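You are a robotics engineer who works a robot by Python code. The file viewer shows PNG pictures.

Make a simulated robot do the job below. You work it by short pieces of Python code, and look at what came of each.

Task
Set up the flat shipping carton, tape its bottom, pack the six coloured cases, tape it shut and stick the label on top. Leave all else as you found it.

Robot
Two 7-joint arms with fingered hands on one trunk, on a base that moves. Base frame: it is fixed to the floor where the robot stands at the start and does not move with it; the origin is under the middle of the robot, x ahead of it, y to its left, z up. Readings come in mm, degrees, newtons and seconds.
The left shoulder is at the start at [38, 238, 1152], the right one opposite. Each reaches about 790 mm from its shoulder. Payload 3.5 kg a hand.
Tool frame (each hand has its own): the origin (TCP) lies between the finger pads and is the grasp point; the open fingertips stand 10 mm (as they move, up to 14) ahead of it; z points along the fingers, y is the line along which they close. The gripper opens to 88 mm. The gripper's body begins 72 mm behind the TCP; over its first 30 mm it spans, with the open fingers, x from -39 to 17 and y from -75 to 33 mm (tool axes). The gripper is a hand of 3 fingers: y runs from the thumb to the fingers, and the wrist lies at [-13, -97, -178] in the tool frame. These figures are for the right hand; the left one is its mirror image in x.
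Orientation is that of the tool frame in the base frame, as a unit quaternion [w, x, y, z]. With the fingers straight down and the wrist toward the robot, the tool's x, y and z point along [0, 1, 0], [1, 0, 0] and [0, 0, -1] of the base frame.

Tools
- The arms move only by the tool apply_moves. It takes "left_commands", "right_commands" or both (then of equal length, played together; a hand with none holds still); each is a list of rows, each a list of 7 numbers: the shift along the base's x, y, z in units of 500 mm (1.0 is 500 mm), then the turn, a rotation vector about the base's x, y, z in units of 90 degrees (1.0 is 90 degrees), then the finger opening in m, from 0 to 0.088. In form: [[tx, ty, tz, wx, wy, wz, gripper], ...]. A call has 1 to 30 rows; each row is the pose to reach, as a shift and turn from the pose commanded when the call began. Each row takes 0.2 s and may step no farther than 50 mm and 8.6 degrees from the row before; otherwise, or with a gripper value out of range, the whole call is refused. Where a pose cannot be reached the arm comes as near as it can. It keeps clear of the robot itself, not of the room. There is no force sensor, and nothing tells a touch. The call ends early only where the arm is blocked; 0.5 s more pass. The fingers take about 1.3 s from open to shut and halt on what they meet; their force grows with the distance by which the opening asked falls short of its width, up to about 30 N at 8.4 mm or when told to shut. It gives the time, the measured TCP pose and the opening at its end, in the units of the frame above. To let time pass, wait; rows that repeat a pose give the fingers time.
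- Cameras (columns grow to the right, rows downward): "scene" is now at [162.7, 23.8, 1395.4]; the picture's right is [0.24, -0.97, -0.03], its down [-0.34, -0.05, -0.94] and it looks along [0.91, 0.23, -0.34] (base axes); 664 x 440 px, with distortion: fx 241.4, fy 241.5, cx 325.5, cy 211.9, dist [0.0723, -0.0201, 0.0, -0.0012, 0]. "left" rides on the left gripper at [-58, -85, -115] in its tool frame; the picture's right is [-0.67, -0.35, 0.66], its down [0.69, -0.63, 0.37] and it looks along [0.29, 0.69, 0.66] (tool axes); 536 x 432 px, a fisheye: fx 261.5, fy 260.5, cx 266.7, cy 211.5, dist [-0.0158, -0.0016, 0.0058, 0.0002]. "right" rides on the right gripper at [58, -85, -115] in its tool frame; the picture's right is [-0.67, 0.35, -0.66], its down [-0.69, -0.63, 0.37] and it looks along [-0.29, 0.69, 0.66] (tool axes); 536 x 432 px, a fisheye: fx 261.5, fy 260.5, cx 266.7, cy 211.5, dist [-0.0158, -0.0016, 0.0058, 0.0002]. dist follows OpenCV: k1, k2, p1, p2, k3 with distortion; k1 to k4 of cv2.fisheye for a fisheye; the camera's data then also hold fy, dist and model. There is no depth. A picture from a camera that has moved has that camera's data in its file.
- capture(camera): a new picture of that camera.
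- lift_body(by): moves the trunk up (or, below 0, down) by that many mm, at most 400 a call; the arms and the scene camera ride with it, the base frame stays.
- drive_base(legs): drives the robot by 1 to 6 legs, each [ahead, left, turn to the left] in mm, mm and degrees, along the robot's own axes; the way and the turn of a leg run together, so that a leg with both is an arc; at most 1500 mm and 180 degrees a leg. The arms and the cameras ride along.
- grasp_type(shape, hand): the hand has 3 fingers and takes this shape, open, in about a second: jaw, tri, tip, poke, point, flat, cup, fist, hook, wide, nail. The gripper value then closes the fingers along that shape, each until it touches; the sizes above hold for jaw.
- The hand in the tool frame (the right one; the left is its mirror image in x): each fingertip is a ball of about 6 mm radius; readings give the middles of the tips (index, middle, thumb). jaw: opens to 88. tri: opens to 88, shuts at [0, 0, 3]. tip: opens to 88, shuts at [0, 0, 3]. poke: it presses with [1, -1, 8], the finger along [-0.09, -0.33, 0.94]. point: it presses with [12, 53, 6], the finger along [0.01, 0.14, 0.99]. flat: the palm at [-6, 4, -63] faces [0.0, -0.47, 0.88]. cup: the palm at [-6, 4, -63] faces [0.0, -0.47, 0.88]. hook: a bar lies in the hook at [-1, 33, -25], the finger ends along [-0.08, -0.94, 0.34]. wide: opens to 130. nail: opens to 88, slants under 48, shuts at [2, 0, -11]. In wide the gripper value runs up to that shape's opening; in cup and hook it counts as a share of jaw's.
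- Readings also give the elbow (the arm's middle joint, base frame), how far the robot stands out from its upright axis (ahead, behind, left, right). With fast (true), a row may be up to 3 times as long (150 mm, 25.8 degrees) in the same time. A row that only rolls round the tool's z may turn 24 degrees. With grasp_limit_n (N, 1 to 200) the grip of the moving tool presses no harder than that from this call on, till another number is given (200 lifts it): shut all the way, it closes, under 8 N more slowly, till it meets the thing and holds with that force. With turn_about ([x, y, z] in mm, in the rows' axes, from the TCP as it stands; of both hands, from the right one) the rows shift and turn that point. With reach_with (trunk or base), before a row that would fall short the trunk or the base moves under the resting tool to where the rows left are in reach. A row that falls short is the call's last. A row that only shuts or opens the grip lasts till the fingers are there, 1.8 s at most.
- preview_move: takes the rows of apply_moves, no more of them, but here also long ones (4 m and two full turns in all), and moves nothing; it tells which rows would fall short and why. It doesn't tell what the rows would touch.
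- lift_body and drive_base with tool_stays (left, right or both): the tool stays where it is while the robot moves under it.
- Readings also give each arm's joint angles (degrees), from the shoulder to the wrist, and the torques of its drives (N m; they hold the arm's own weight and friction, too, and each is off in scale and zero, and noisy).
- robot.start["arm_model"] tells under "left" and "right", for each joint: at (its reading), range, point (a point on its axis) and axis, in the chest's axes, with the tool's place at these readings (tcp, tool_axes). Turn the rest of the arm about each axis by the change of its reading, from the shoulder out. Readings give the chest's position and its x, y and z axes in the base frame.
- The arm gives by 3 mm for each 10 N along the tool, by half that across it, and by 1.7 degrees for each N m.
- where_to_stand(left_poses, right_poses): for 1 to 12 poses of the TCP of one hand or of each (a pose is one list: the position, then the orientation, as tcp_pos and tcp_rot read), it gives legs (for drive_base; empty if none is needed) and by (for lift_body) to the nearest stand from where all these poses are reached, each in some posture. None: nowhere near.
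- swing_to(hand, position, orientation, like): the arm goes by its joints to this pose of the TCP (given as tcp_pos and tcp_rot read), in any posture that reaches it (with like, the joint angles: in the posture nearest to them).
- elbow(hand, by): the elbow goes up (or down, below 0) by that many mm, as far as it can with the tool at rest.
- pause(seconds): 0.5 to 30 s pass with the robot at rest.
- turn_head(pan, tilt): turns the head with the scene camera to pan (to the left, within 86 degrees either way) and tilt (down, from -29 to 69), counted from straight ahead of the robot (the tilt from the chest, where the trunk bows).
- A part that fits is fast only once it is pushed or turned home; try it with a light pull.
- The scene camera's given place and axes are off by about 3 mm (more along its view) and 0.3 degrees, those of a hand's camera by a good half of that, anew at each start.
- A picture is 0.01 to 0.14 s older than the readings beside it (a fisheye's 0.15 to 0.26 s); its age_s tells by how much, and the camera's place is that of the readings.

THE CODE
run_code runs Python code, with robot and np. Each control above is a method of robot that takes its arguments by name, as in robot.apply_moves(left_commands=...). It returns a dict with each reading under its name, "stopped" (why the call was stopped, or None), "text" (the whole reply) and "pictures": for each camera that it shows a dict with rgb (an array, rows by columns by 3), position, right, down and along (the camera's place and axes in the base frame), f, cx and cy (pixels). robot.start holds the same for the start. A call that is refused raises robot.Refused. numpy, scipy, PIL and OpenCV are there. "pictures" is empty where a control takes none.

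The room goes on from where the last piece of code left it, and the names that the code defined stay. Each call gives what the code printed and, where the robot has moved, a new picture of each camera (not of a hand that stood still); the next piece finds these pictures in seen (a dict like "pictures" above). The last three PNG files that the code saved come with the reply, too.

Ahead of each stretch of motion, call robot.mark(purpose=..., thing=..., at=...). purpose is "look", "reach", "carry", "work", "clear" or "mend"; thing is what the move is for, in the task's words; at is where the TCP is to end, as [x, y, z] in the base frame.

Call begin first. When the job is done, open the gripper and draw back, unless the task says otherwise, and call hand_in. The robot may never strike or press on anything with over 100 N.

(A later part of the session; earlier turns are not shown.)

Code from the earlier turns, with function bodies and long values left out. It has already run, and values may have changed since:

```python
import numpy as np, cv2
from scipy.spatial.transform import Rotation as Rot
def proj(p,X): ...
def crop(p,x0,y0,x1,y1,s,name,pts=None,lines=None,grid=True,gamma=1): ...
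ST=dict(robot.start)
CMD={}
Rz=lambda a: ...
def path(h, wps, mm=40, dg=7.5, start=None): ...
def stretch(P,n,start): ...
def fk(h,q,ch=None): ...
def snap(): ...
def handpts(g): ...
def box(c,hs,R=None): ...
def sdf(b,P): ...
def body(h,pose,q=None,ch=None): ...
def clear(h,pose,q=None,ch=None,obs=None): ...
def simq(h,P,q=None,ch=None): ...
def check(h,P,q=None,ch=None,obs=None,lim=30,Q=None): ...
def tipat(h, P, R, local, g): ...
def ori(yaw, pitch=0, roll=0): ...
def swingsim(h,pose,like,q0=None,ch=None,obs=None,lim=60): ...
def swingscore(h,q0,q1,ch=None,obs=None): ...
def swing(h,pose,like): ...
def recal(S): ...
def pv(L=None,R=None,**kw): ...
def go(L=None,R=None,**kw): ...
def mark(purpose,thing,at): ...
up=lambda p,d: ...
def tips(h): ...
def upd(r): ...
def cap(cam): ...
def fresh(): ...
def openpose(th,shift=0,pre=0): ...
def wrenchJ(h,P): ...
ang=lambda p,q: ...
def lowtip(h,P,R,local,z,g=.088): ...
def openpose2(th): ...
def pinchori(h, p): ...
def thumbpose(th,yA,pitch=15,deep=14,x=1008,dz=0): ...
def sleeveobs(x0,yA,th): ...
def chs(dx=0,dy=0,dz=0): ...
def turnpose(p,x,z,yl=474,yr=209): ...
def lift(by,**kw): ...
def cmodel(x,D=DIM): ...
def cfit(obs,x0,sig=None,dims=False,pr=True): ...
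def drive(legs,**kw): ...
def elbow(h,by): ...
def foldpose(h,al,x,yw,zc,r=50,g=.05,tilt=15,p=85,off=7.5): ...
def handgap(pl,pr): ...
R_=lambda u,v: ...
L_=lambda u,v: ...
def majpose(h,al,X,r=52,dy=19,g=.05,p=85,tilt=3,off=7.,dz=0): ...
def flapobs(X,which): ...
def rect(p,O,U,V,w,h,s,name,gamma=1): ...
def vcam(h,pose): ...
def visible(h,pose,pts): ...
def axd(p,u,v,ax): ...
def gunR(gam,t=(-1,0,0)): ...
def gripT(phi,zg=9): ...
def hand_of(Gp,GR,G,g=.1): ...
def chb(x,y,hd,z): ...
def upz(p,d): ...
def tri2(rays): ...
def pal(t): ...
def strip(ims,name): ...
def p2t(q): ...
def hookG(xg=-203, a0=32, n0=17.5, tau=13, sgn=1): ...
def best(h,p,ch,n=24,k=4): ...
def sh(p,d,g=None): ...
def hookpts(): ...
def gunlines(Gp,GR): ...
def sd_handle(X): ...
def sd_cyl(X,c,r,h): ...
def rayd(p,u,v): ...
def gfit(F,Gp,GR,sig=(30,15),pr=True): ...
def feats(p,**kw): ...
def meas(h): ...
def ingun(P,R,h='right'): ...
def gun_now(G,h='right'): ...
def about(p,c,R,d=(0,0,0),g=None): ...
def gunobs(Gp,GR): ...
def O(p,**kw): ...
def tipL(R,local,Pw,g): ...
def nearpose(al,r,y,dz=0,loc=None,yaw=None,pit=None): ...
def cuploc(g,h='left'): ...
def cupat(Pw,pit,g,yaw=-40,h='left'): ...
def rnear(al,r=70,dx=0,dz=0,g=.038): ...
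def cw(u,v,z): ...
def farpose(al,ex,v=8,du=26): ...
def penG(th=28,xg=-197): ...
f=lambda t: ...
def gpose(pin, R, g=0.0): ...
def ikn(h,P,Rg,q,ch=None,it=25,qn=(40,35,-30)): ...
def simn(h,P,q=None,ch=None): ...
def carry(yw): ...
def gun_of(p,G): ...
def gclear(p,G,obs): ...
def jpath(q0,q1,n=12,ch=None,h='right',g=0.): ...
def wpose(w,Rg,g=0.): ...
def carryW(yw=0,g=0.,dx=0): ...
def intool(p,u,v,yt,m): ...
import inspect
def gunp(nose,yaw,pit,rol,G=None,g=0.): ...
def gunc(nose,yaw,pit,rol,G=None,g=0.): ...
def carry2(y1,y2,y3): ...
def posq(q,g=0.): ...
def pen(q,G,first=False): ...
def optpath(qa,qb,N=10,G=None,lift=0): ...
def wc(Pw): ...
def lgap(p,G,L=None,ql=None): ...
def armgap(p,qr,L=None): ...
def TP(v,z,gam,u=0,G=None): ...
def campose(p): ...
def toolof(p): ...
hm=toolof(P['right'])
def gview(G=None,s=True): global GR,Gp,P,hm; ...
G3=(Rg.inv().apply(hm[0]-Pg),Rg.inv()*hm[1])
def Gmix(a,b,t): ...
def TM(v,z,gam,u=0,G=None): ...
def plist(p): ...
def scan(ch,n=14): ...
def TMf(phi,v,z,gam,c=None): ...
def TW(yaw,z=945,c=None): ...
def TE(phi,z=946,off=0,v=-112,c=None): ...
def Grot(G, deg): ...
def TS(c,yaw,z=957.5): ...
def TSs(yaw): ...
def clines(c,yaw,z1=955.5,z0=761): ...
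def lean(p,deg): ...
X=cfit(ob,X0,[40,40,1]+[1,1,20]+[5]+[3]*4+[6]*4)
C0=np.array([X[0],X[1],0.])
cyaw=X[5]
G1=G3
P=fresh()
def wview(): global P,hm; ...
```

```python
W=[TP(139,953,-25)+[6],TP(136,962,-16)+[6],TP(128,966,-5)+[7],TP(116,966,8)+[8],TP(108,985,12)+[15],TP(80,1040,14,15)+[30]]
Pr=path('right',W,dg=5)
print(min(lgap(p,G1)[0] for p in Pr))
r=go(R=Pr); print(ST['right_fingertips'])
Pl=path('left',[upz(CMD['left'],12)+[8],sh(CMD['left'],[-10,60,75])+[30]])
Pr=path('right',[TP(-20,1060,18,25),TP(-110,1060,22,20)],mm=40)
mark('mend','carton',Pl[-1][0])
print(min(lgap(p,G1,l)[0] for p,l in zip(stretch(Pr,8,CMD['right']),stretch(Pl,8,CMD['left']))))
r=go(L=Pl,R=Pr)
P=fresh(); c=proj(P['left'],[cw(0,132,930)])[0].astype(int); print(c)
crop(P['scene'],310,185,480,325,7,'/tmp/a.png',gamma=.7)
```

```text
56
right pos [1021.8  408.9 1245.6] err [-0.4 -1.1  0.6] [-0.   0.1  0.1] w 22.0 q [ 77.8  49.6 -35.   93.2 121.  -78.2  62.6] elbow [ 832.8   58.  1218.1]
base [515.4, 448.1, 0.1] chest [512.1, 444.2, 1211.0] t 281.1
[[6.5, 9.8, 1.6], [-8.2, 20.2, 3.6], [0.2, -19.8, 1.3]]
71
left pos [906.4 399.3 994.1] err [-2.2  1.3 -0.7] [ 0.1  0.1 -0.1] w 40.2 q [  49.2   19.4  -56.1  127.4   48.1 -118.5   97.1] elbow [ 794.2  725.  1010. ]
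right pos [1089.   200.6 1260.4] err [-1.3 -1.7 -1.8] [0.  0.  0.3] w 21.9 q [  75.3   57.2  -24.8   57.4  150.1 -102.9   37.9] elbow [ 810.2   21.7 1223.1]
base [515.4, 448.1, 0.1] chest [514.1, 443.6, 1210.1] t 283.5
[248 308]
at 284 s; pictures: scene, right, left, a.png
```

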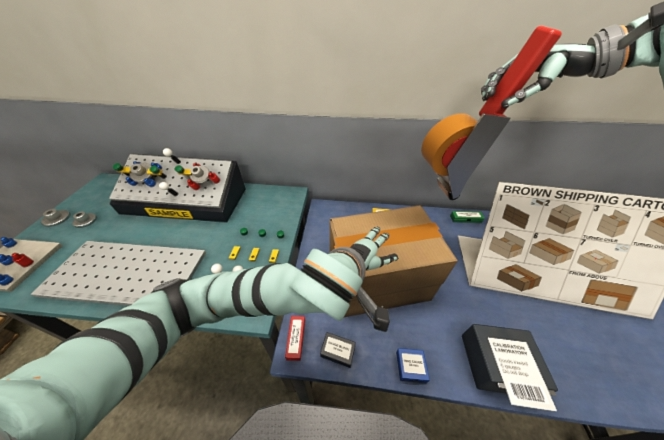

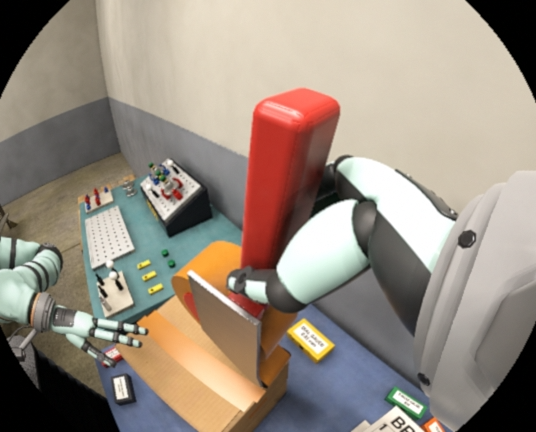

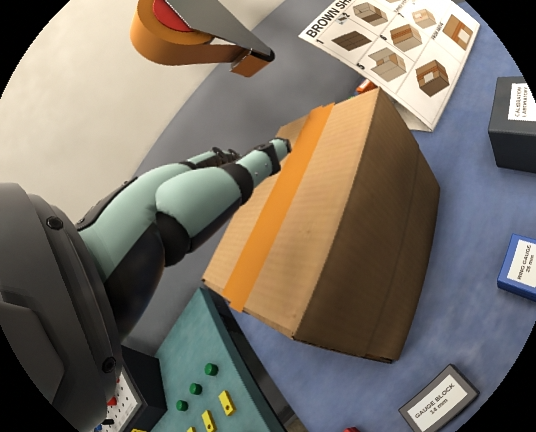

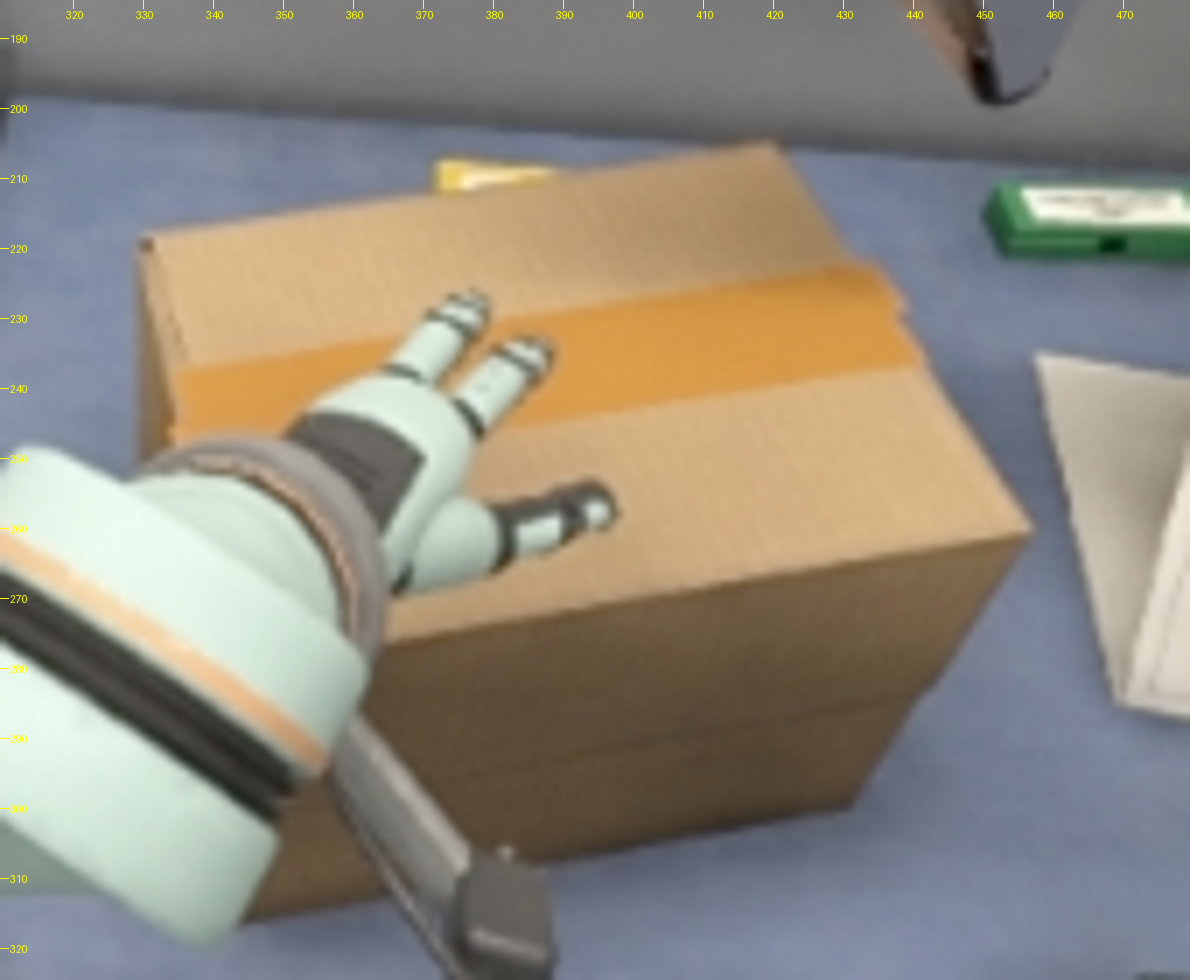

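```python
gr=CMD['right'][2]
r=drive([[0,-113,0]]); CMD['right'][2]=gr
r=upd(robot.grasp_type(shape='wide',hand='left')); CMD['left'][2]=.13
P=fresh(); print(tips('left').round())
crop(P['scene'],270,185,430,325,7,'/tmp/a.png',gamma=.7,lines=clines(C0,cyaw))
crop(P['right'],90,270,320,432,5,'/tmp/b.png',gamma=.7,lines=clines(C0,cyaw))
crop(P['left'],130,60,450,432,3,'/tmp/c.png',gamma=.7,lines=clines(C0,cyaw))
```

```text
left pos [908.1 284.6 995.1] err [0. 0. 0.] [0. 0. 0.] w 40.2 q [  49.2   19.6  -56.1  127.5   48.  -118.3   97. ] elbow [ 791.5  612.7 1014.9]
right pos [1090.2   87.4 1259.5] err [0. 0. 0.] [0. 0. 0.] w 21.9 q [  75.3   57.1  -24.8   57.4  149.9 -102.7   37.9] elbow [ 809.6  -90.3 1223.3]
base [514.7, 336.7, -0.1] chest [514.5, 327.5, 1210.4] t 285.3
took 1.8
[[ 965.  255. 1023.]
 [ 973.  267. 1024.]
 [ 845.  309.  985.]]
at 286 s; pictures: scene, right, left, a.png, b.png, c.png
```

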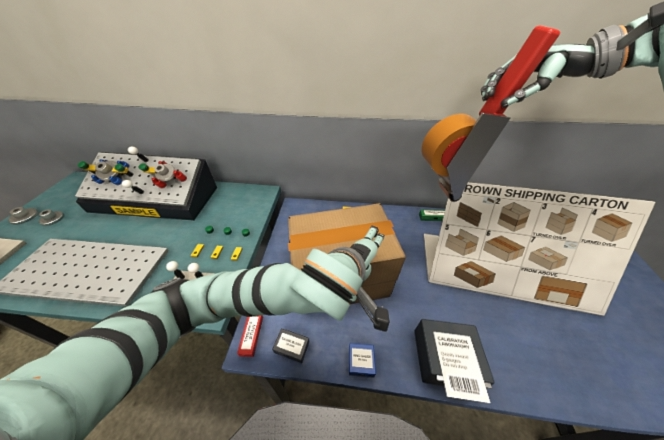

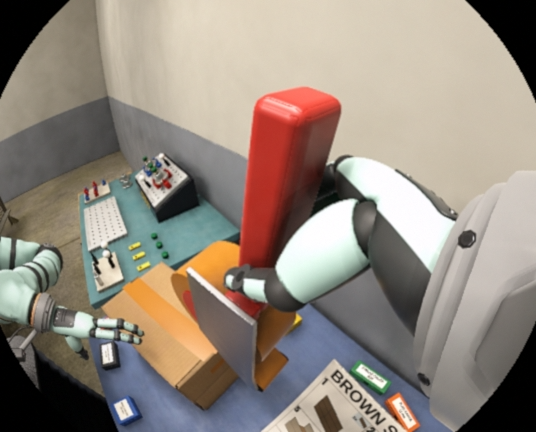

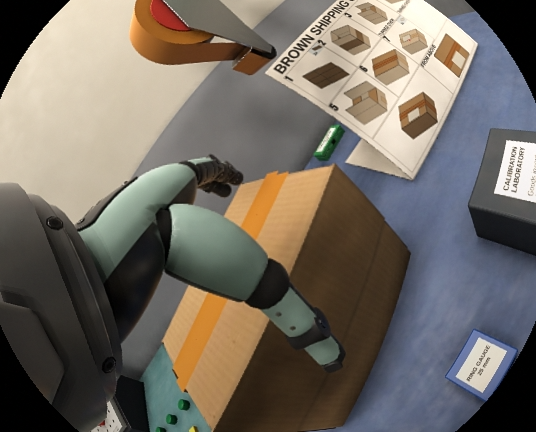

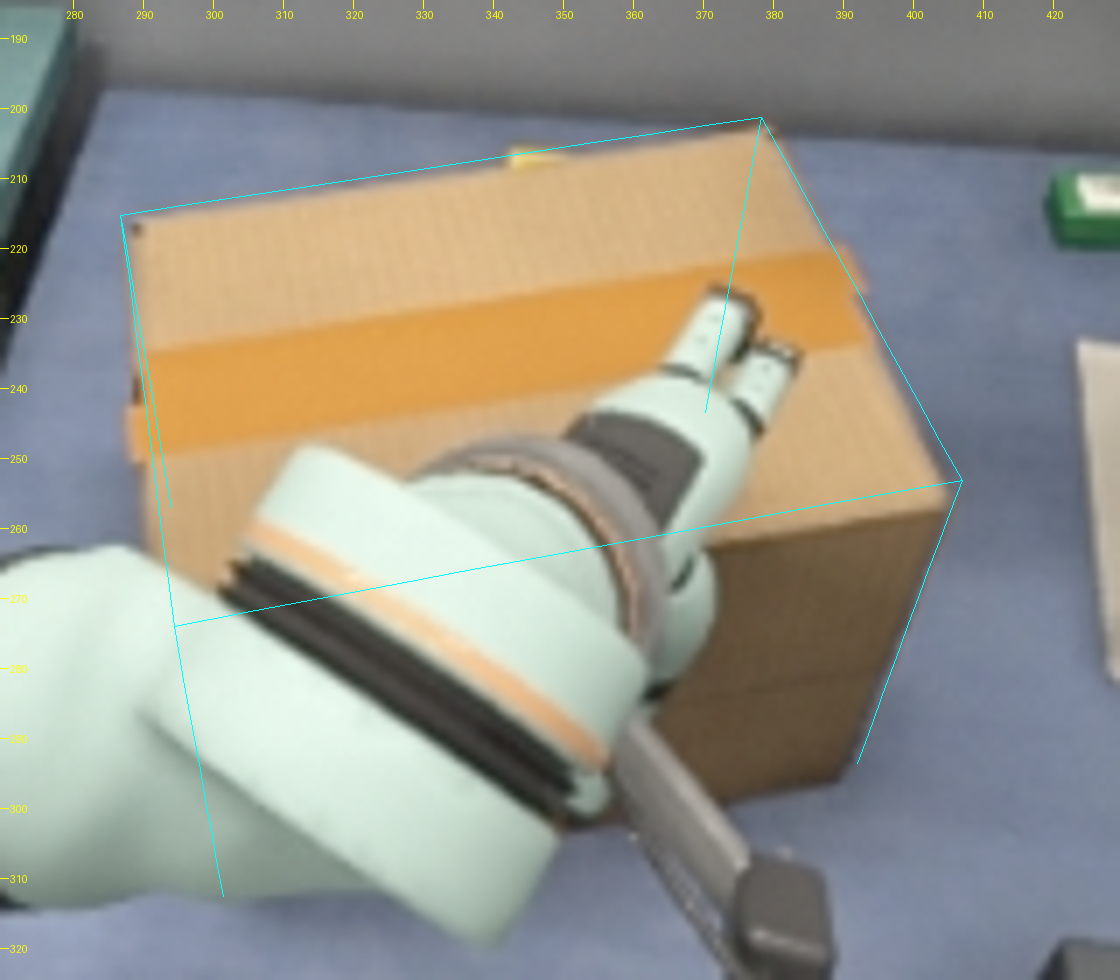

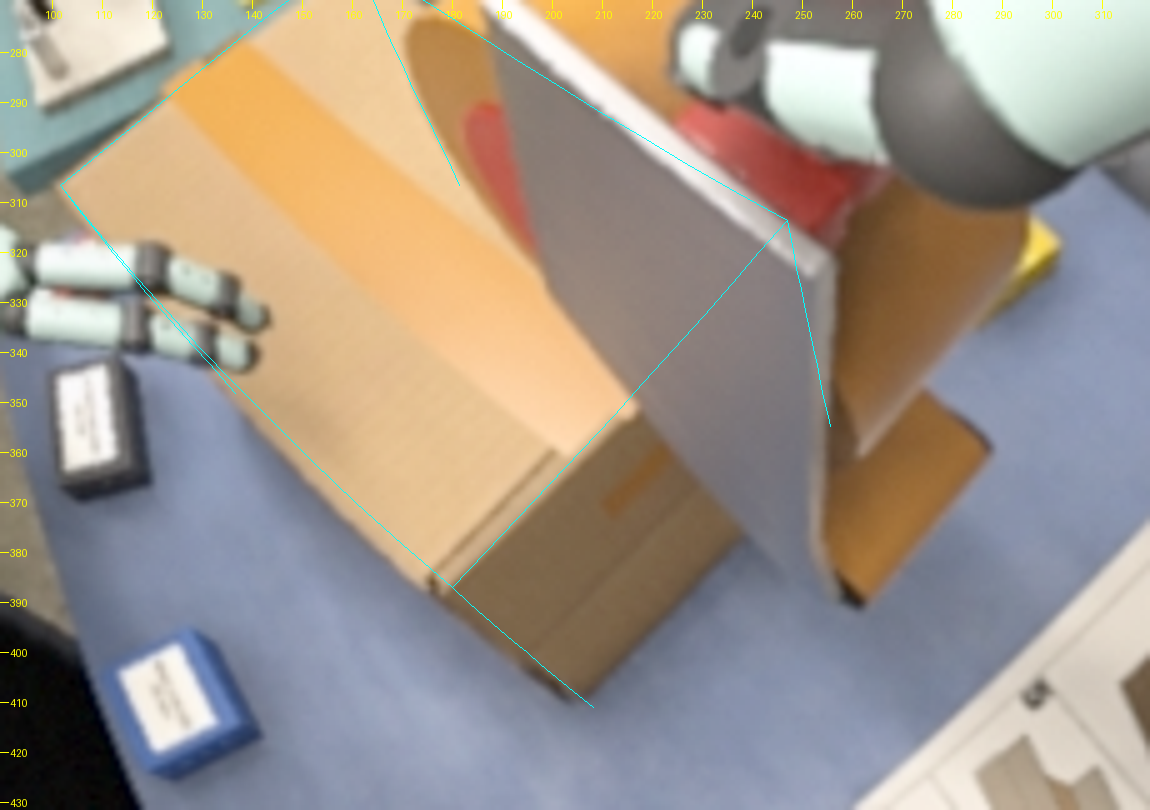

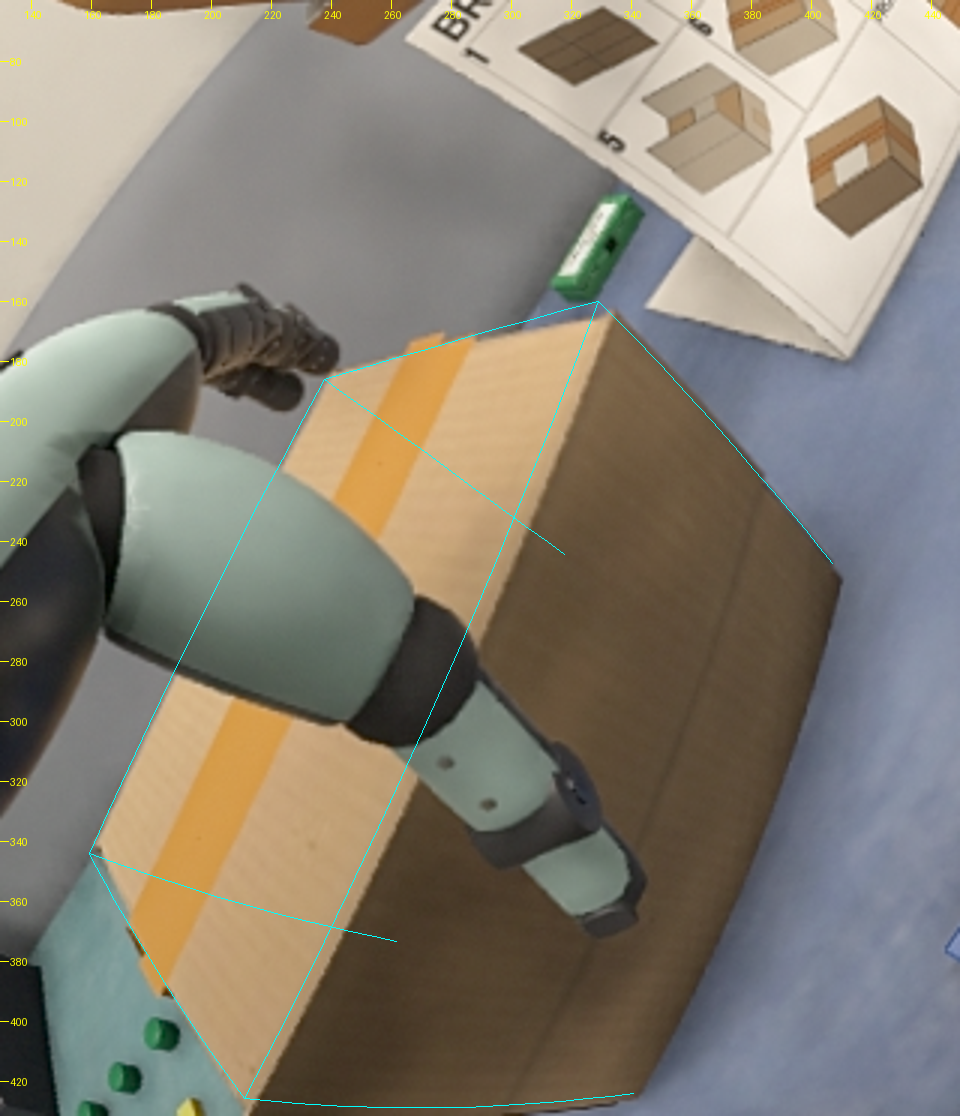

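```python
X0=X.copy()
ob=O(P['scene'],Furc=(378.5,203),Fulc=(289.5,217.3),Nurc=(404,255),Ndr=(389,296))
ob+=O(P['right'],Nurc=(175.5,385),Nulc=(101.5,307),Ndr=(202.5,409))
ob+=O(P['left'],Nurc=(333,164.5),Ndr=(409.5,252),Furc=(240,185.5),Fulc=(162,343),Ndl=(341,425))
X=cfit(ob,X0,[40,40,1]+[1,1,20]+[5]+[3]*4+[6]*4)
C0=np.array([X[0],X[1],0.]); cyaw=X[5]
def TS(c,yaw,z=956.5,vf=-100):
    R=Rz(yaw); Ro=ori(yaw+18,8); Pf=np.array([c[0],c[1],0.])+R.apply([66,vf,z]); return [Pf-Ro.apply([2.2,70.7,-11.2]),Ro,.13]
p=TS(C0,cyaw); print('thumb',wc(p[0]+p[1].apply([0,-70.5,-13.6])).round(1))
def stroke(c0,y0,c1,y1,ln=8):
    ys=np.r_[y0-2,y0-6,np.linspace(y0-12,y1,int((y0-12-y1)/6.8)+2)]; out=[]
    for y in ys:
        t=(y0-y)/(y0-y1); s=t*t*(3-2*t); out.append(lean(TS(np.array(c0[:2])+(np.array(c1)-c0[:2])*s,y),ln*max(0,(t-.65)/.35)))
    return out
Pa=path('left',[upz(p,45)+[35],upz(p,10)+[14],p+[5]],dg=7)
for c1,y1 in(((1005,280),-176),((1005,280),-170)):
    Pb=stroke(C0,cyaw,c1,y1); print(len(Pa),len(Pb),pv(L=Pa+Pb)[:260])
Ql=simn('left',Pa+Pb)[0]; print(Ql[::5].round(),min(lgap(CMD['right'],Grot(G3,-15),x,q)[0] for x,q in zip(Pa+Pb,Ql)))
```

```text
pos [1025.5  334.6  903.2] rot [ 0.1  0.5 16.8] skew -1.9 flaps [89.8 90.3 90.  90.   1.   0.  -1.4 -2.7]
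res {'Furcs': 0.5, 'Fulcs': 0.8, 'Nurcs': 0.7, 'Ndrs': 0.8, 'Nurcr': 1.7, 'Nulcr': 1.7, 'Ndrr': 1.2, 'Nurcl': 2.9, 'Ndrl': 1.5, 'Furcl': 2.0, 'Fulcl': 1.8, 'Ndll': 1.6}
thumb [ -66.6 -145.4  939.2]
14 30 every row is in reach
left fingertips at the last pose, as now bent (base frame): [[928.0, 382.0, 956.0], [934.0, 369.0, 957.0], [1060.0, 432.0, 937.0]]
14 29 every row is in reach
left fingertips at the last pose, as now bent (base frame): [[918.0, 373.0, 956.0], [925.0, 361.0, 957.0], [1043.0, 437.0, 937.0]]
[[  49.   15.  -54.  121.   47. -122.  100.]
 [  55.   -9.  -42.   84.   34. -133.  116.]
 [  74.  -19.  -36.   42.   30. -121.  128.]
 [  67.  -17.  -41.   50.   30. -119.  125.]
 [  54.   -0.  -55.   90.   38. -115.  104.]
 [  48.   17.  -57.  113.   47.  -95.   73.]
 [  46.   33.  -52.  118.   72.  -73.   26.]
 [  47.   38.  -45.  105.  112.  -82.  -24.]
 [  57.   30.  -43.   77.  140. -116.  -53.]] 21
at 286 s; pictures: scene
```

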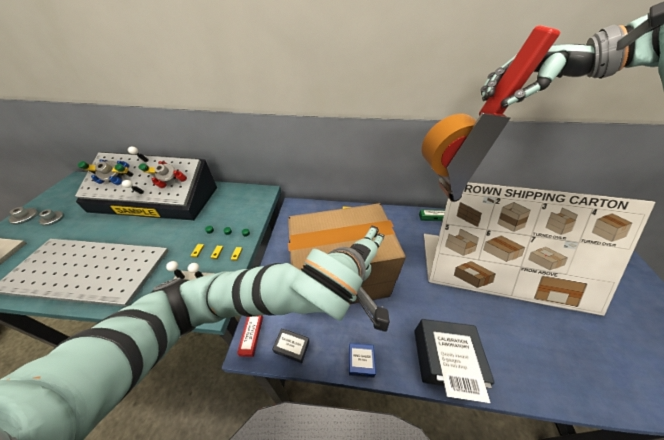

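```python
Pb=stroke(C0,cyaw,(1005,280),-180); YY=len(Pb)
Pr=path('right',[sh(CMD['right'],[0,-35,30])]); Pr+=[Pr[-1]]*(len(Pa)-len(Pr))
mark('mend','carton',Pb[-1][0])
r=go(L=Pa,R=Pr,quiet=True)
r=go(L=Pb[:19]); print(tips('left').round(1))
P=fresh(); crop(P['left'],100,130,450,432,3,'/tmp/c.png',gamma=.7)
```

```text
left pos [891.6 320.8 936.7] err [ 0.7 -0.2  1.1] [-0.6  0.1  0.3] w 130.1 q [  94.2   47.9 -106.4  116.7   69.2  -15.3   24.9] elbow [ 846.5  686.4 1252.1]
base [514.7, 337.0, -0.1] chest [515.3, 328.2, 1208.8] t 294.8
[[895.  253.3 959.1]
 [909.1 253.8 958.3]
 [882.  392.3 939.8]]
at 295 s; pictures: scene, right, left, c.png
```

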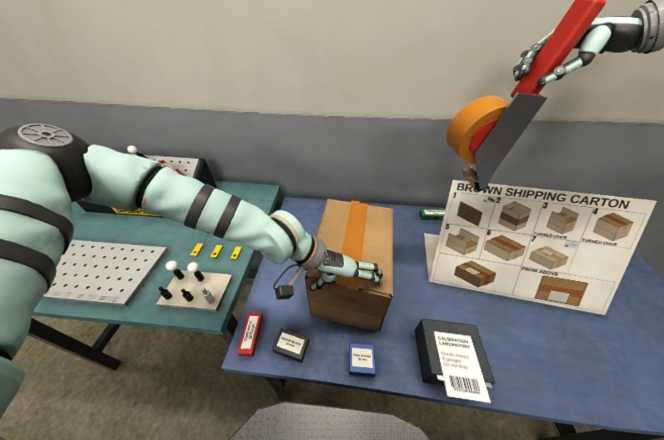

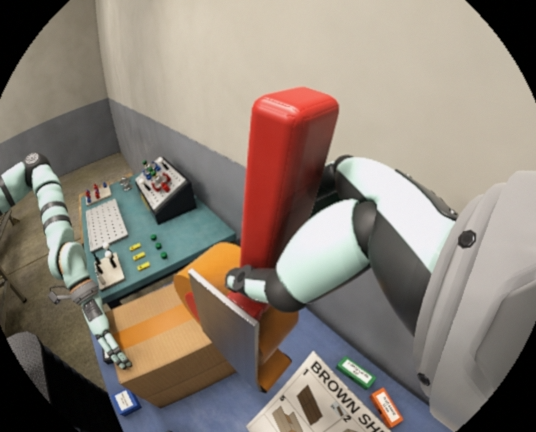

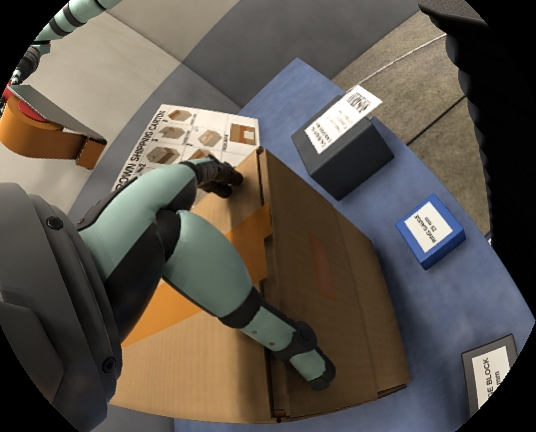

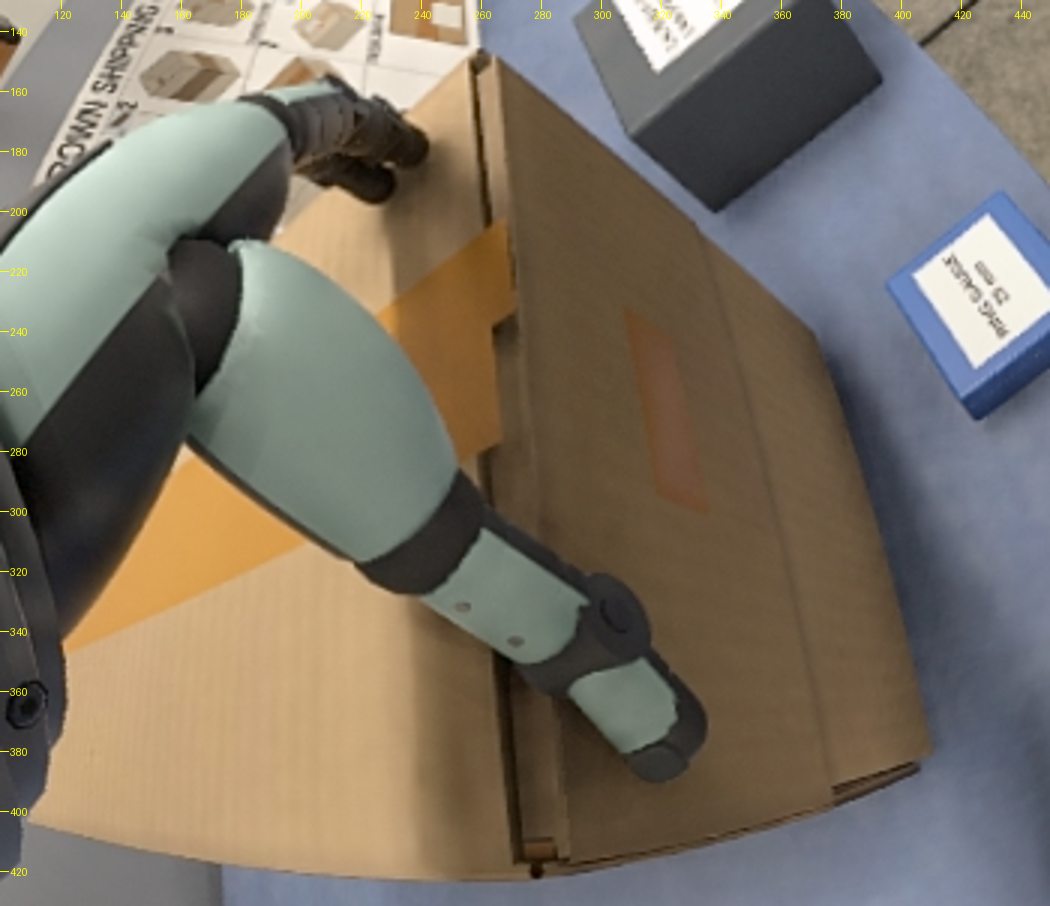

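```python
ys=np.r_[cyaw-2,cyaw-6,np.linspace(cyaw-12,-180,int((cyaw-12+180)/6.8)+2)]; y18=ys[18]; t=(cyaw-y18)/(cyaw+180); s_=t*t*(3-2*t); c18=C0[:2]+(np.array([1005,280])-C0[:2])*s_; print(y18,c18)
for ln in(8,0,15):
    Pt=[lean(TS(c18+(np.array([1018,274])-c18)*(i+1)/11,y),ln*(i+1)/11) for i,y in enumerate(np.linspace(y18,-176,12)[1:])]
    print(ln,simn('left',Pt)[0][-1].round(),pv(L=Pt)[:200])
```

```text
-100.81487842019337 [1012.3  299.4]
8 [  89.   25. -100.   43.  -69.  113.    9.] every row is in reach
left fingertips at the last pose, as now bent (base frame): [[942.0, 376.0, 956.0], [947.0, 363.0, 957.0], [1074.0, 424.0, 939.0]]
0 [  89.   17. -102.   32.  -77.  126.    4.] every row is in reach
left fingertips at the last pose, as now bent (base frame): [[942.0, 376.0, 957.0], [947.0, 363.0, 956.0], [1074.0, 424.0, 939.0]]
15 [ 88.  29. -99.  50. -62. 105.   9.] every row is in reach
left fingertips at the last pose, as now bent (base frame): [[942.0, 376.0, 955.0], [947.0, 363.0, 958.0], [1074.0, 424.0, 939.0]]
at 295 s; pictures: scene
```

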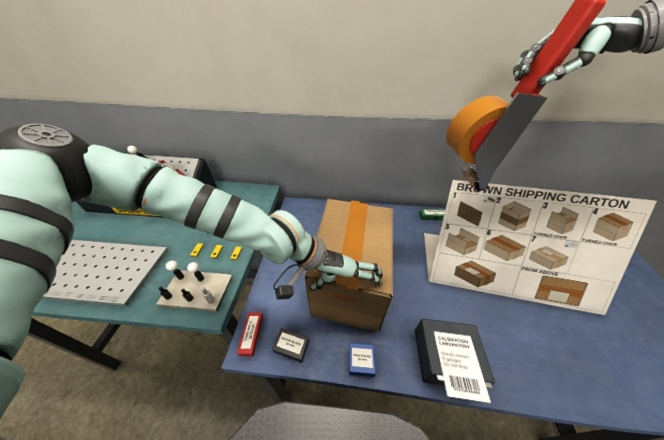

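```python
Pt=[lean(TS(c18+(np.array([1018,274])-c18)*(i+1)/11,y),4*(i+1)/11) for i,y in enumerate(np.linspace(y18,-176,12)[1:])]
r=go(L=Pt); print(tips('left').round(1))
P=fresh()
crop(P['scene'],280,180,440,340,6,'/tmp/a.png',gamma=.8)
crop(P['right'],60,240,320,432,4,'/tmp/b.png',gamma=.8)
crop(P['left'],100,130,450,432,3,'/tmp/c.png',gamma=.7)
```

```text
left pos [1007.8  395.4  936.6] err [-0.4 -0.6  1.1] [-0.2  0.6  0.4] w 130.0 q [  97.6   17.7 -128.8   39.3  -42.3  112.9    1.4] elbow [ 876.1  542.4 1220.4]
base [514.7, 337.0, -0.1] chest [514.7, 329.3, 1210.6] t 297.8
[[ 943.   375.7  959.5]
 [ 947.2  362.1  958.7]
 [1073.4  424.2  939.3]]
at 298 s; pictures: scene, left, a.png, b.png, c.png
```

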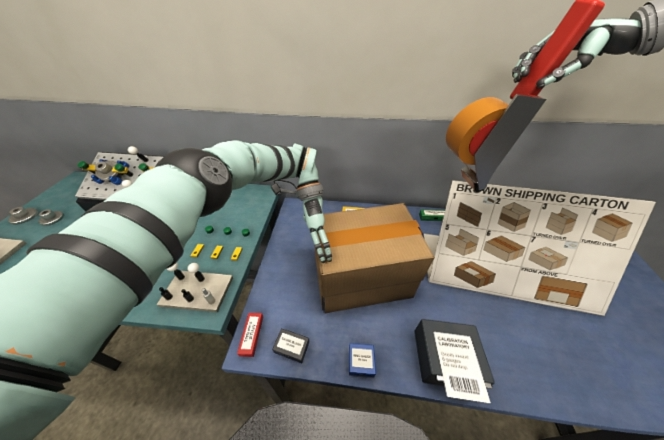

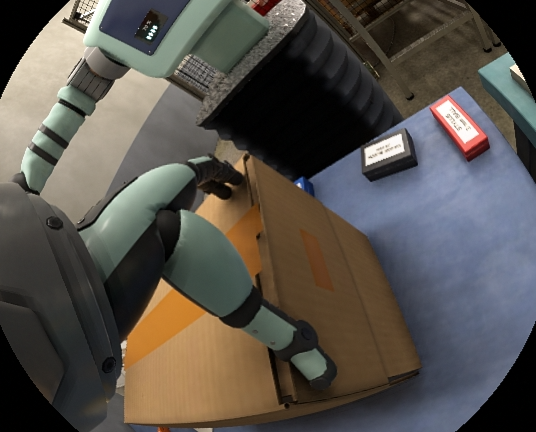

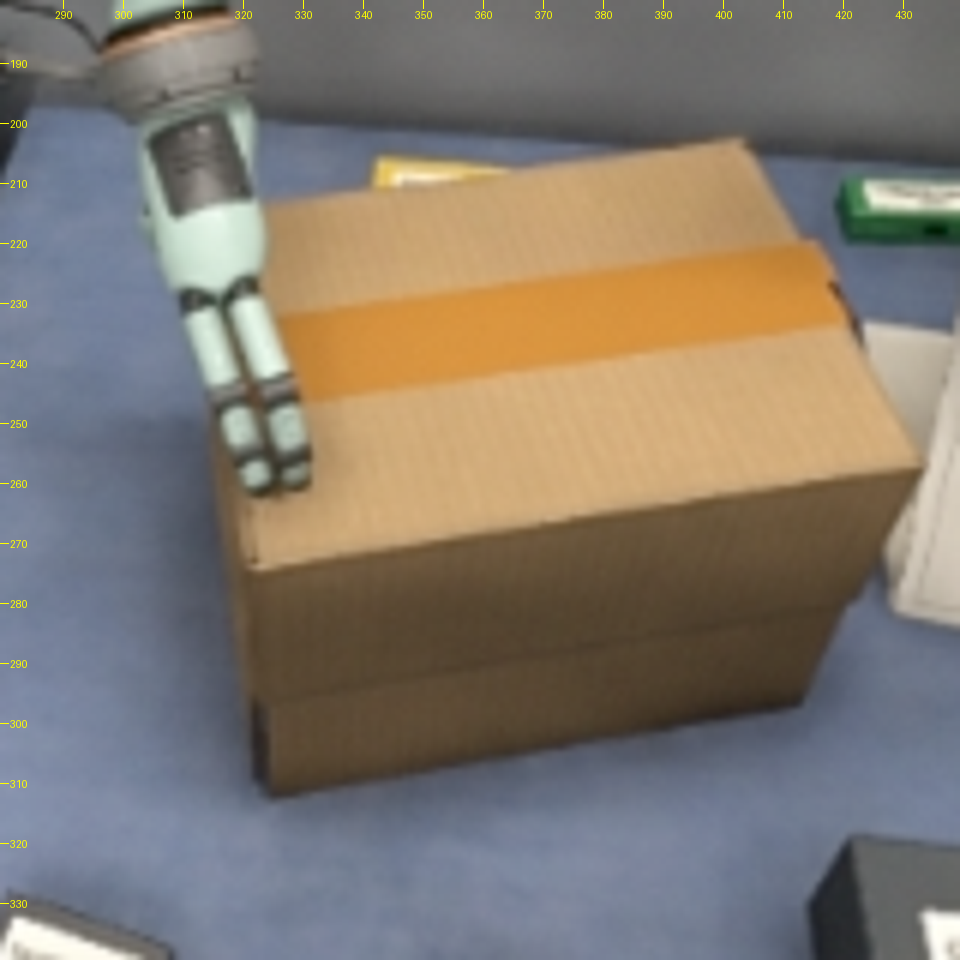

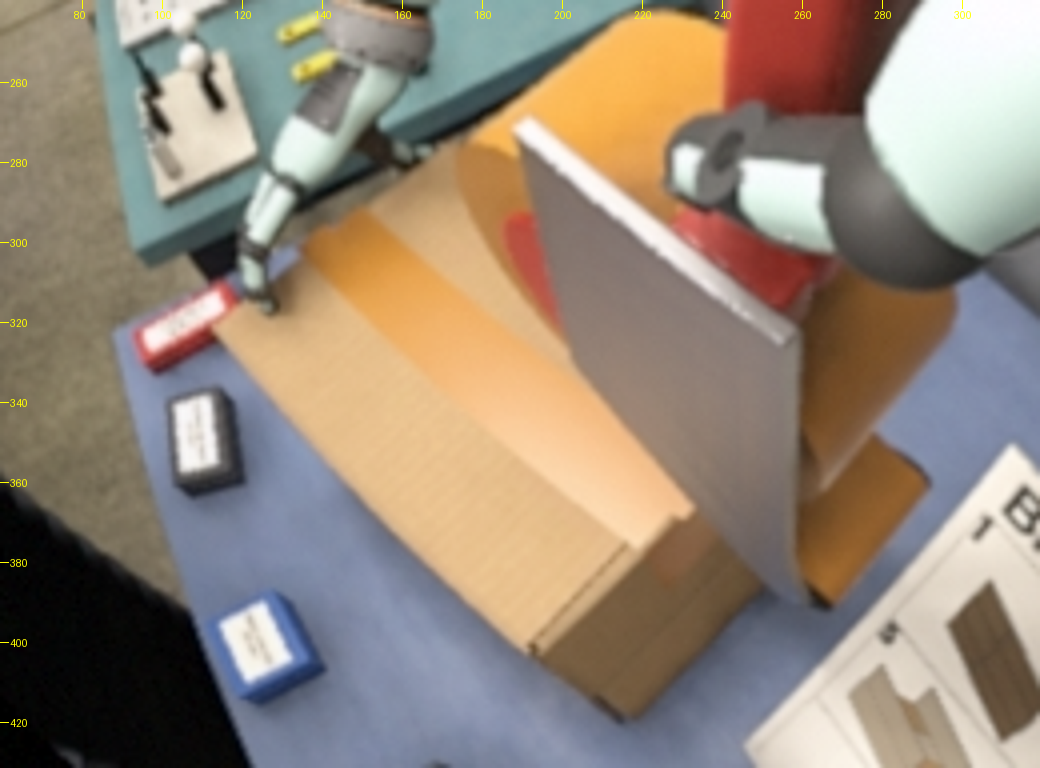

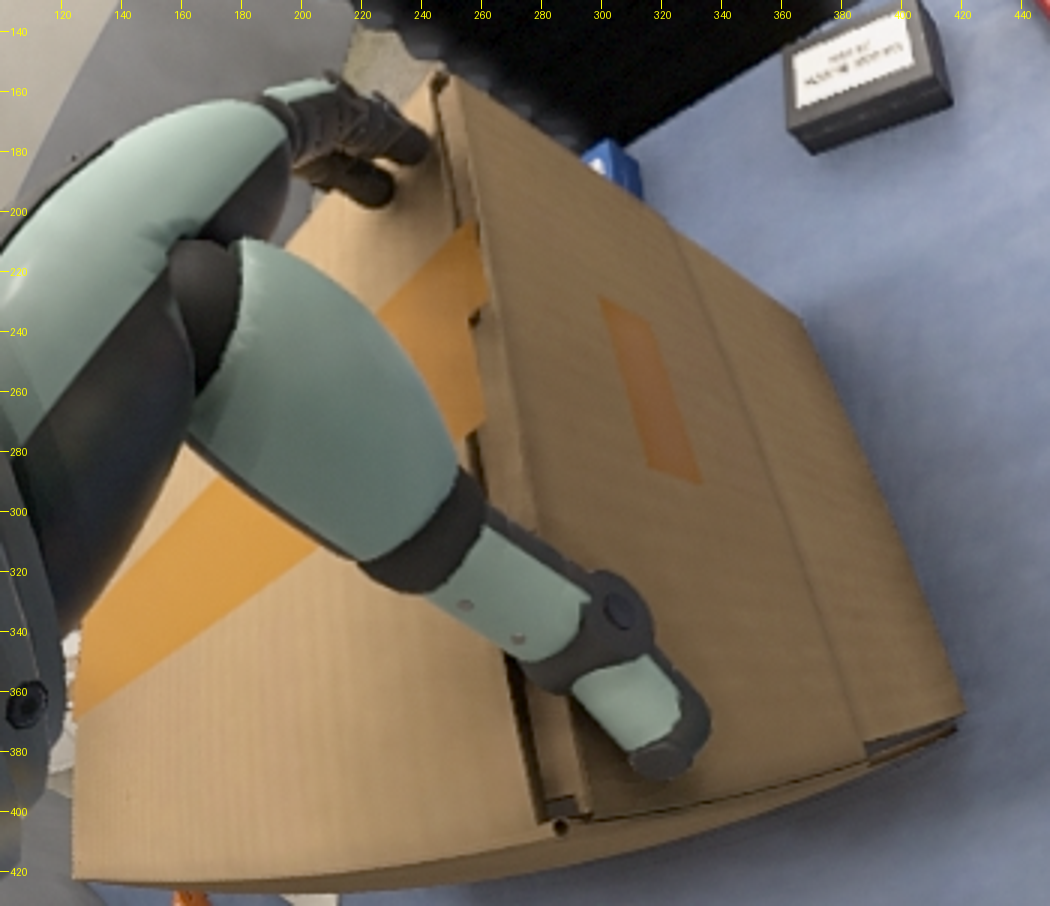

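```python
X0=X.copy(); X0[:3]=[1030,272,903.3]; X0[5]=12
ob=O(P['scene'],Furc=(402.5,203),Nurc=(432,256.5),Nulc=(322.5,273),Ndr=(413,297),Ndl=(324.5,312.5),Ndlc=(324,296))
ob+=O(P['right'],Nurc=(192.5,401),Nulc=(113,320),Ndr=(213,418))
ob+=O(P['left'],Fulc=(280,404),Nulc=(243.5,160),Ldf=(421,367),Ldn=(367,236),Furc=(124,422))
X=cfit(ob,X0,[40,40,1]+[1,1,20]+[5]+[3]*4+[6]*4)
C0=np.array([X[0],X[1],0.]); cyaw=X[5]; tv=Rz(cyaw).apply([0,-1,0]); eu=Rz(cyaw).apply([1,0,0]); ev=-tv
Lh=cupat(cw(-42,0,954),13,.062,-28)
pf=tips('left')[:2].mean(0); Lc=CMD['left']; Lm=[np.array([985,380,1005.]),ori(-95,8),.13]; L2=[upz(Lh,75)[0],Lh[1],.13]
Pl=path('left',[about(Lc,pf,Rz(5),(0,0,10)),about(Lc,pf,Rz(16),(0,0,38)),Lm,L2],mm=30,dg=8)
Q=simn('left',Pl)[0]; print(Q[::4].round(),Q[-1].round(),fk('left',Q[-1])[2][3].round()); print(pv(L=Pl)[:200])
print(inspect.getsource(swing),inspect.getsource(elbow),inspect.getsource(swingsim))
```

```text
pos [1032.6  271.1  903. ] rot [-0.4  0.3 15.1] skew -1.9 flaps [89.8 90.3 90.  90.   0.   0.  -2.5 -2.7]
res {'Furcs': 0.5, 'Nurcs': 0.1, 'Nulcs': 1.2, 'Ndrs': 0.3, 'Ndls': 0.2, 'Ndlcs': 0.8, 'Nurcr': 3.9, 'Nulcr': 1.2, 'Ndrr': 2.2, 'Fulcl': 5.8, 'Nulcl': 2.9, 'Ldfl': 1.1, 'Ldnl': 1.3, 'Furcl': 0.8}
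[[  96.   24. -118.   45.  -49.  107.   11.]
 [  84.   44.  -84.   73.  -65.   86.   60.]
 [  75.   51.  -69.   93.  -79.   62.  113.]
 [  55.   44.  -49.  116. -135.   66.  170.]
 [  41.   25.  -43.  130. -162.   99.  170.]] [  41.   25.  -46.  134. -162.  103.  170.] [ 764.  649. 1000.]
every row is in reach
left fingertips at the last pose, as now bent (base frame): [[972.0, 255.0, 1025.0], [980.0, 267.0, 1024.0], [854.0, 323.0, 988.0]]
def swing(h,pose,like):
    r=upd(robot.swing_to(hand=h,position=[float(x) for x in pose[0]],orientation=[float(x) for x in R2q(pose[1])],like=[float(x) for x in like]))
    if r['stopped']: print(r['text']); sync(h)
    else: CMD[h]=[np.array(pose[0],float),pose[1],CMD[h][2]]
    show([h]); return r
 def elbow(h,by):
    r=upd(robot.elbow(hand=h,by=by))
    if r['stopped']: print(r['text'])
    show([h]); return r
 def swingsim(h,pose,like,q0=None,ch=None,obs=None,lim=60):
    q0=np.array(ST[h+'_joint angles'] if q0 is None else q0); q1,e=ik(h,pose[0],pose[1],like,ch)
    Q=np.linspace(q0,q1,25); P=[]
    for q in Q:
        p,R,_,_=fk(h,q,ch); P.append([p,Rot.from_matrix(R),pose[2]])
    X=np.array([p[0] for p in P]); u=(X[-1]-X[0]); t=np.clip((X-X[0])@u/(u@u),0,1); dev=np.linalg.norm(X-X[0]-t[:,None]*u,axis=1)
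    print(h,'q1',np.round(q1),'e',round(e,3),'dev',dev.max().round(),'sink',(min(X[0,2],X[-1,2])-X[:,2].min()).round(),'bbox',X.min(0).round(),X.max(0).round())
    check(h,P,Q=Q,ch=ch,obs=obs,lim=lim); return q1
at 298 s; pictures: scene
```

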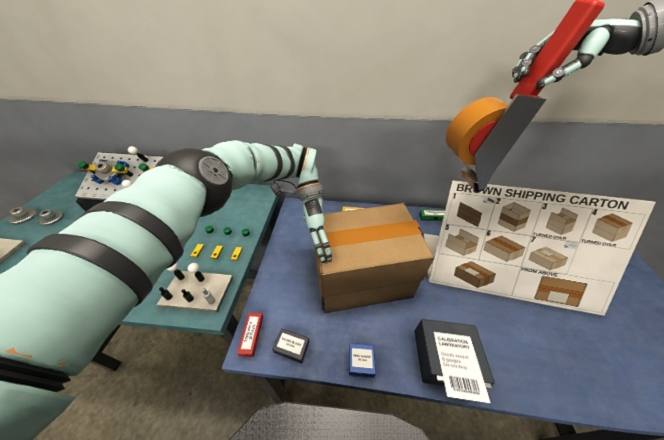

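```python
Pl=path('left',[about(Lc,pf,Rz(5),(0,0,10)),about(Lc,pf,Rz(18),(0,0,50))],mm=30,dg=8)
Q=simn('left',Pl)[0]; obC=dict(c=box(cw(0,0,858),(93,132,98),Rz(cyaw)))
L2=[upz(Lh,60)[0],Lh[1],.13]
q1=swingsim('left',L2,[35,20,-45,128,45,-110,85],q0=Q[-1],obs=obC,lim=100)
Qs=np.linspace(Q[-1],q1,15); print([lgap(CMD['right'],Grot(G3,-15),(lambda a:[a[0],Rot.from_matrix(a[1]),.13])(fk('left',q)),q)[0] for q in Qs])
print(np.array([fk('left',q)[0] for q in Qs]).round())
```

```text
left q1 [  41.   18.  -50.  125.   42. -108.   79.] e 0.0 dev 138.0 sink 18.0 bbox [918. 171. 961.] [ 997.  414. 1010.]
  clear: {'c': (-24, 'thumb', 5)}
[283, 257, 231, 207, 179, 152, 127, 110, 100, 101, 113, 131, 154, 180, 209]
[[ 997.  414.  986.]
 [ 991.  361.  968.]
 [ 984.  310.  961.]
 [ 979.  264.  964.]
 [ 976.  226.  974.]
 [ 976.  197.  986.]
 [ 978.  179.  998.]
 [ 981.  171. 1006.]
 [ 983.  172. 1010.]
 [ 982.  180. 1009.]
 [ 977.  194. 1004.]
 [ 967.  213.  997.]
 [ 953.  236.  990.]
 [ 936.  261.  984.]
 [ 918.  290.  980.]]
at 298 s; pictures: none, as the robot has not moved
```

```python
Pl=path('left',[about(Lc,pf,Rz(5),(0,0,10)),about(Lc,pf,Rz(18),(0,0,45)),about(Lc,pf,Rz(35),(0,0,120))],mm=30,dg=8)
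Q=simn('left',Pl)[0]; L2=[upz(Lh,85)[0],Lh[1],.13]
q1=swingsim('left',L2,[35,20,-45,128,45,-110,85],q0=Q[-1],obs=obC,lim=100)
mark('reach','carton flaps',Lh[0])
r=go(L=Pl)
q1=swingsim('left',L2,[35,20,-45,128,45,-110,85],obs=obC,lim=100)
Qs=np.linspace(ST['left_joint angles'],q1,15); print([lgap(CMD['right'],Grot(G3,-15),(lambda a:[a[0],Rot.from_matrix(a[1]),.13])(fk('left',q)),q)[0] for q in Qs])
```

```text
left q1 [  43.   16.  -47.  127.   47. -114.   81.] e 0.0 dev 159.0 sink 0.0 bbox [ 918.  204. 1005.] [1003.  427. 1112.]
  clear: {'c': (40, 'thumb', 20)}
left pos [ 978.   427.8 1054.5] err [-3.2  0.5 -1. ] [-0.1  0.1 -0.1] w 129.9 q [ 114.7   50.6 -122.4   85.5  -24.8   72.9   48.4] elbow [ 828.4  676.1 1349.4]
base [514.7, 337.0, -0.1] chest [514.7, 329.8, 1210.7] t 300.0
left q1 [  43.   16.  -47.  127.   47. -114.   81.] e 0.0 dev 114.0 sink 6.0 bbox [918. 178. 999.] [ 974.  426. 1058.]
  clear: {'c': (1, 'thumb', 10)}
[269, 239, 213, 192, 174, 159, 147, 137, 129, 126, 128, 136, 150, 168, 194]
at 300 s; pictures: scene, left
```

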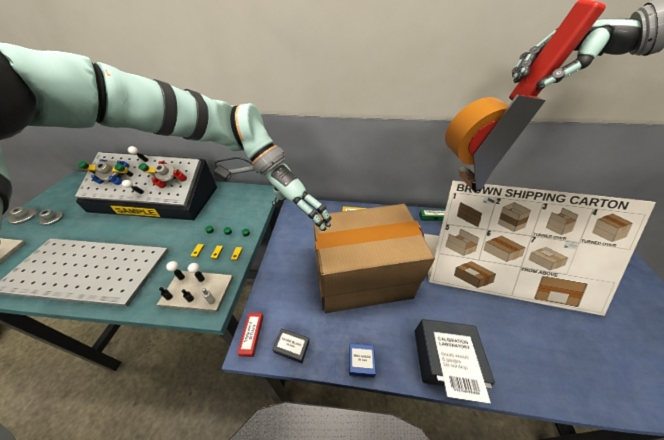

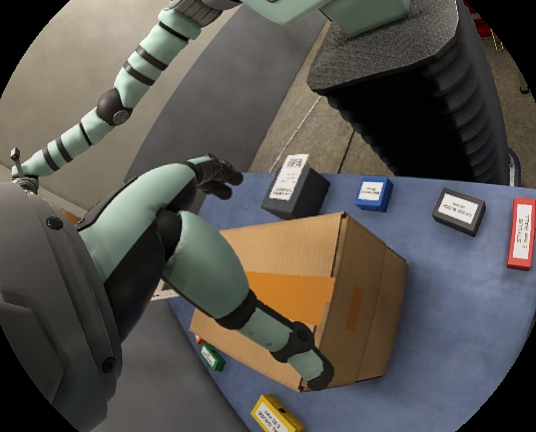

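```python
r=upd(robot.grasp_type(shape='cup',hand='left')); CMD['left'][2]=.088
L2=[upz(Lh,135)[0],Lh[1],.13]
q1=swingsim('left',L2,[45,16,-47,127,47,-114,81],obs=obC,lim=100)
Qs=np.linspace(ST['left_joint angles'],q1,15); print(min(lgap(CMD['right'],Grot(G3,-15),(lambda a:[a[0],Rot.from_matrix(a[1]),.13])(fk('left',q)),q)[0] for q in Qs))
r=swing('left',L2,q1)
Pr=path('right',[TP(-90,1075,18,15),TP(30,1050,3,30),TP(150,1025,-12,15),TP(182,965,-25,0),TP(166,908,-31,0)],mm=38,dg=6)
Pl=path('left',[upz(Lh,30)+[35],upz(Lh,8)+[12],Lh+[4]]); nl=len(Pl); Pl+= [Pl[-1]]*(len(Pr)-len(Pl))
Ql=simn('left',Pl)[0]; print(nl,len(Pr),[lgap(p,G1,l,q)[0] for p,l,q in zip(Pr,Pl,Ql)]); print(pv(L=Pl,R=Pr)[:400])
```

```text
left q1 [  48.   12.  -41.  128.   58. -128.   86.] e 0.0 dev 131.0 sink 36.0 bbox [ 918.  161. 1019.] [ 974.  426. 1058.]
  clear: {'c': (26, 'thumb', 8)}
95
left pos [ 918.3  290.1 1054.9] err [-0.2  0.3  0.1] [-0.2 -0.   0. ] w 56.6 q [  57.3   21.7  -48.8  129.2   62.6 -121.7   96.8] elbow [ 820.4  616.  1056.9]
base [514.7, 337.0, -0.1] chest [514.5, 329.1, 1210.7] t 304.6
7 19 [163, 156, 151, 139, 128, 116, 104, 94, 87, 79, 76, 78, 86, 95, 95, 97, 97, 97, 103]
every row is in reach
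left fingertips at the last pose, as now bent (base frame): [[976.0, 241.0, 965.0], [996.0, 257.0, 963.0], [919.0, 239.0, 956.0]]
right fingertips at the last pose, as now bent (base frame): [[956.0, 575.0, 1054.0], [972.0, 567.0, 1053.0], [934.0, 557.0, 1058.0]]
at 305 s; pictures: scene, left
```

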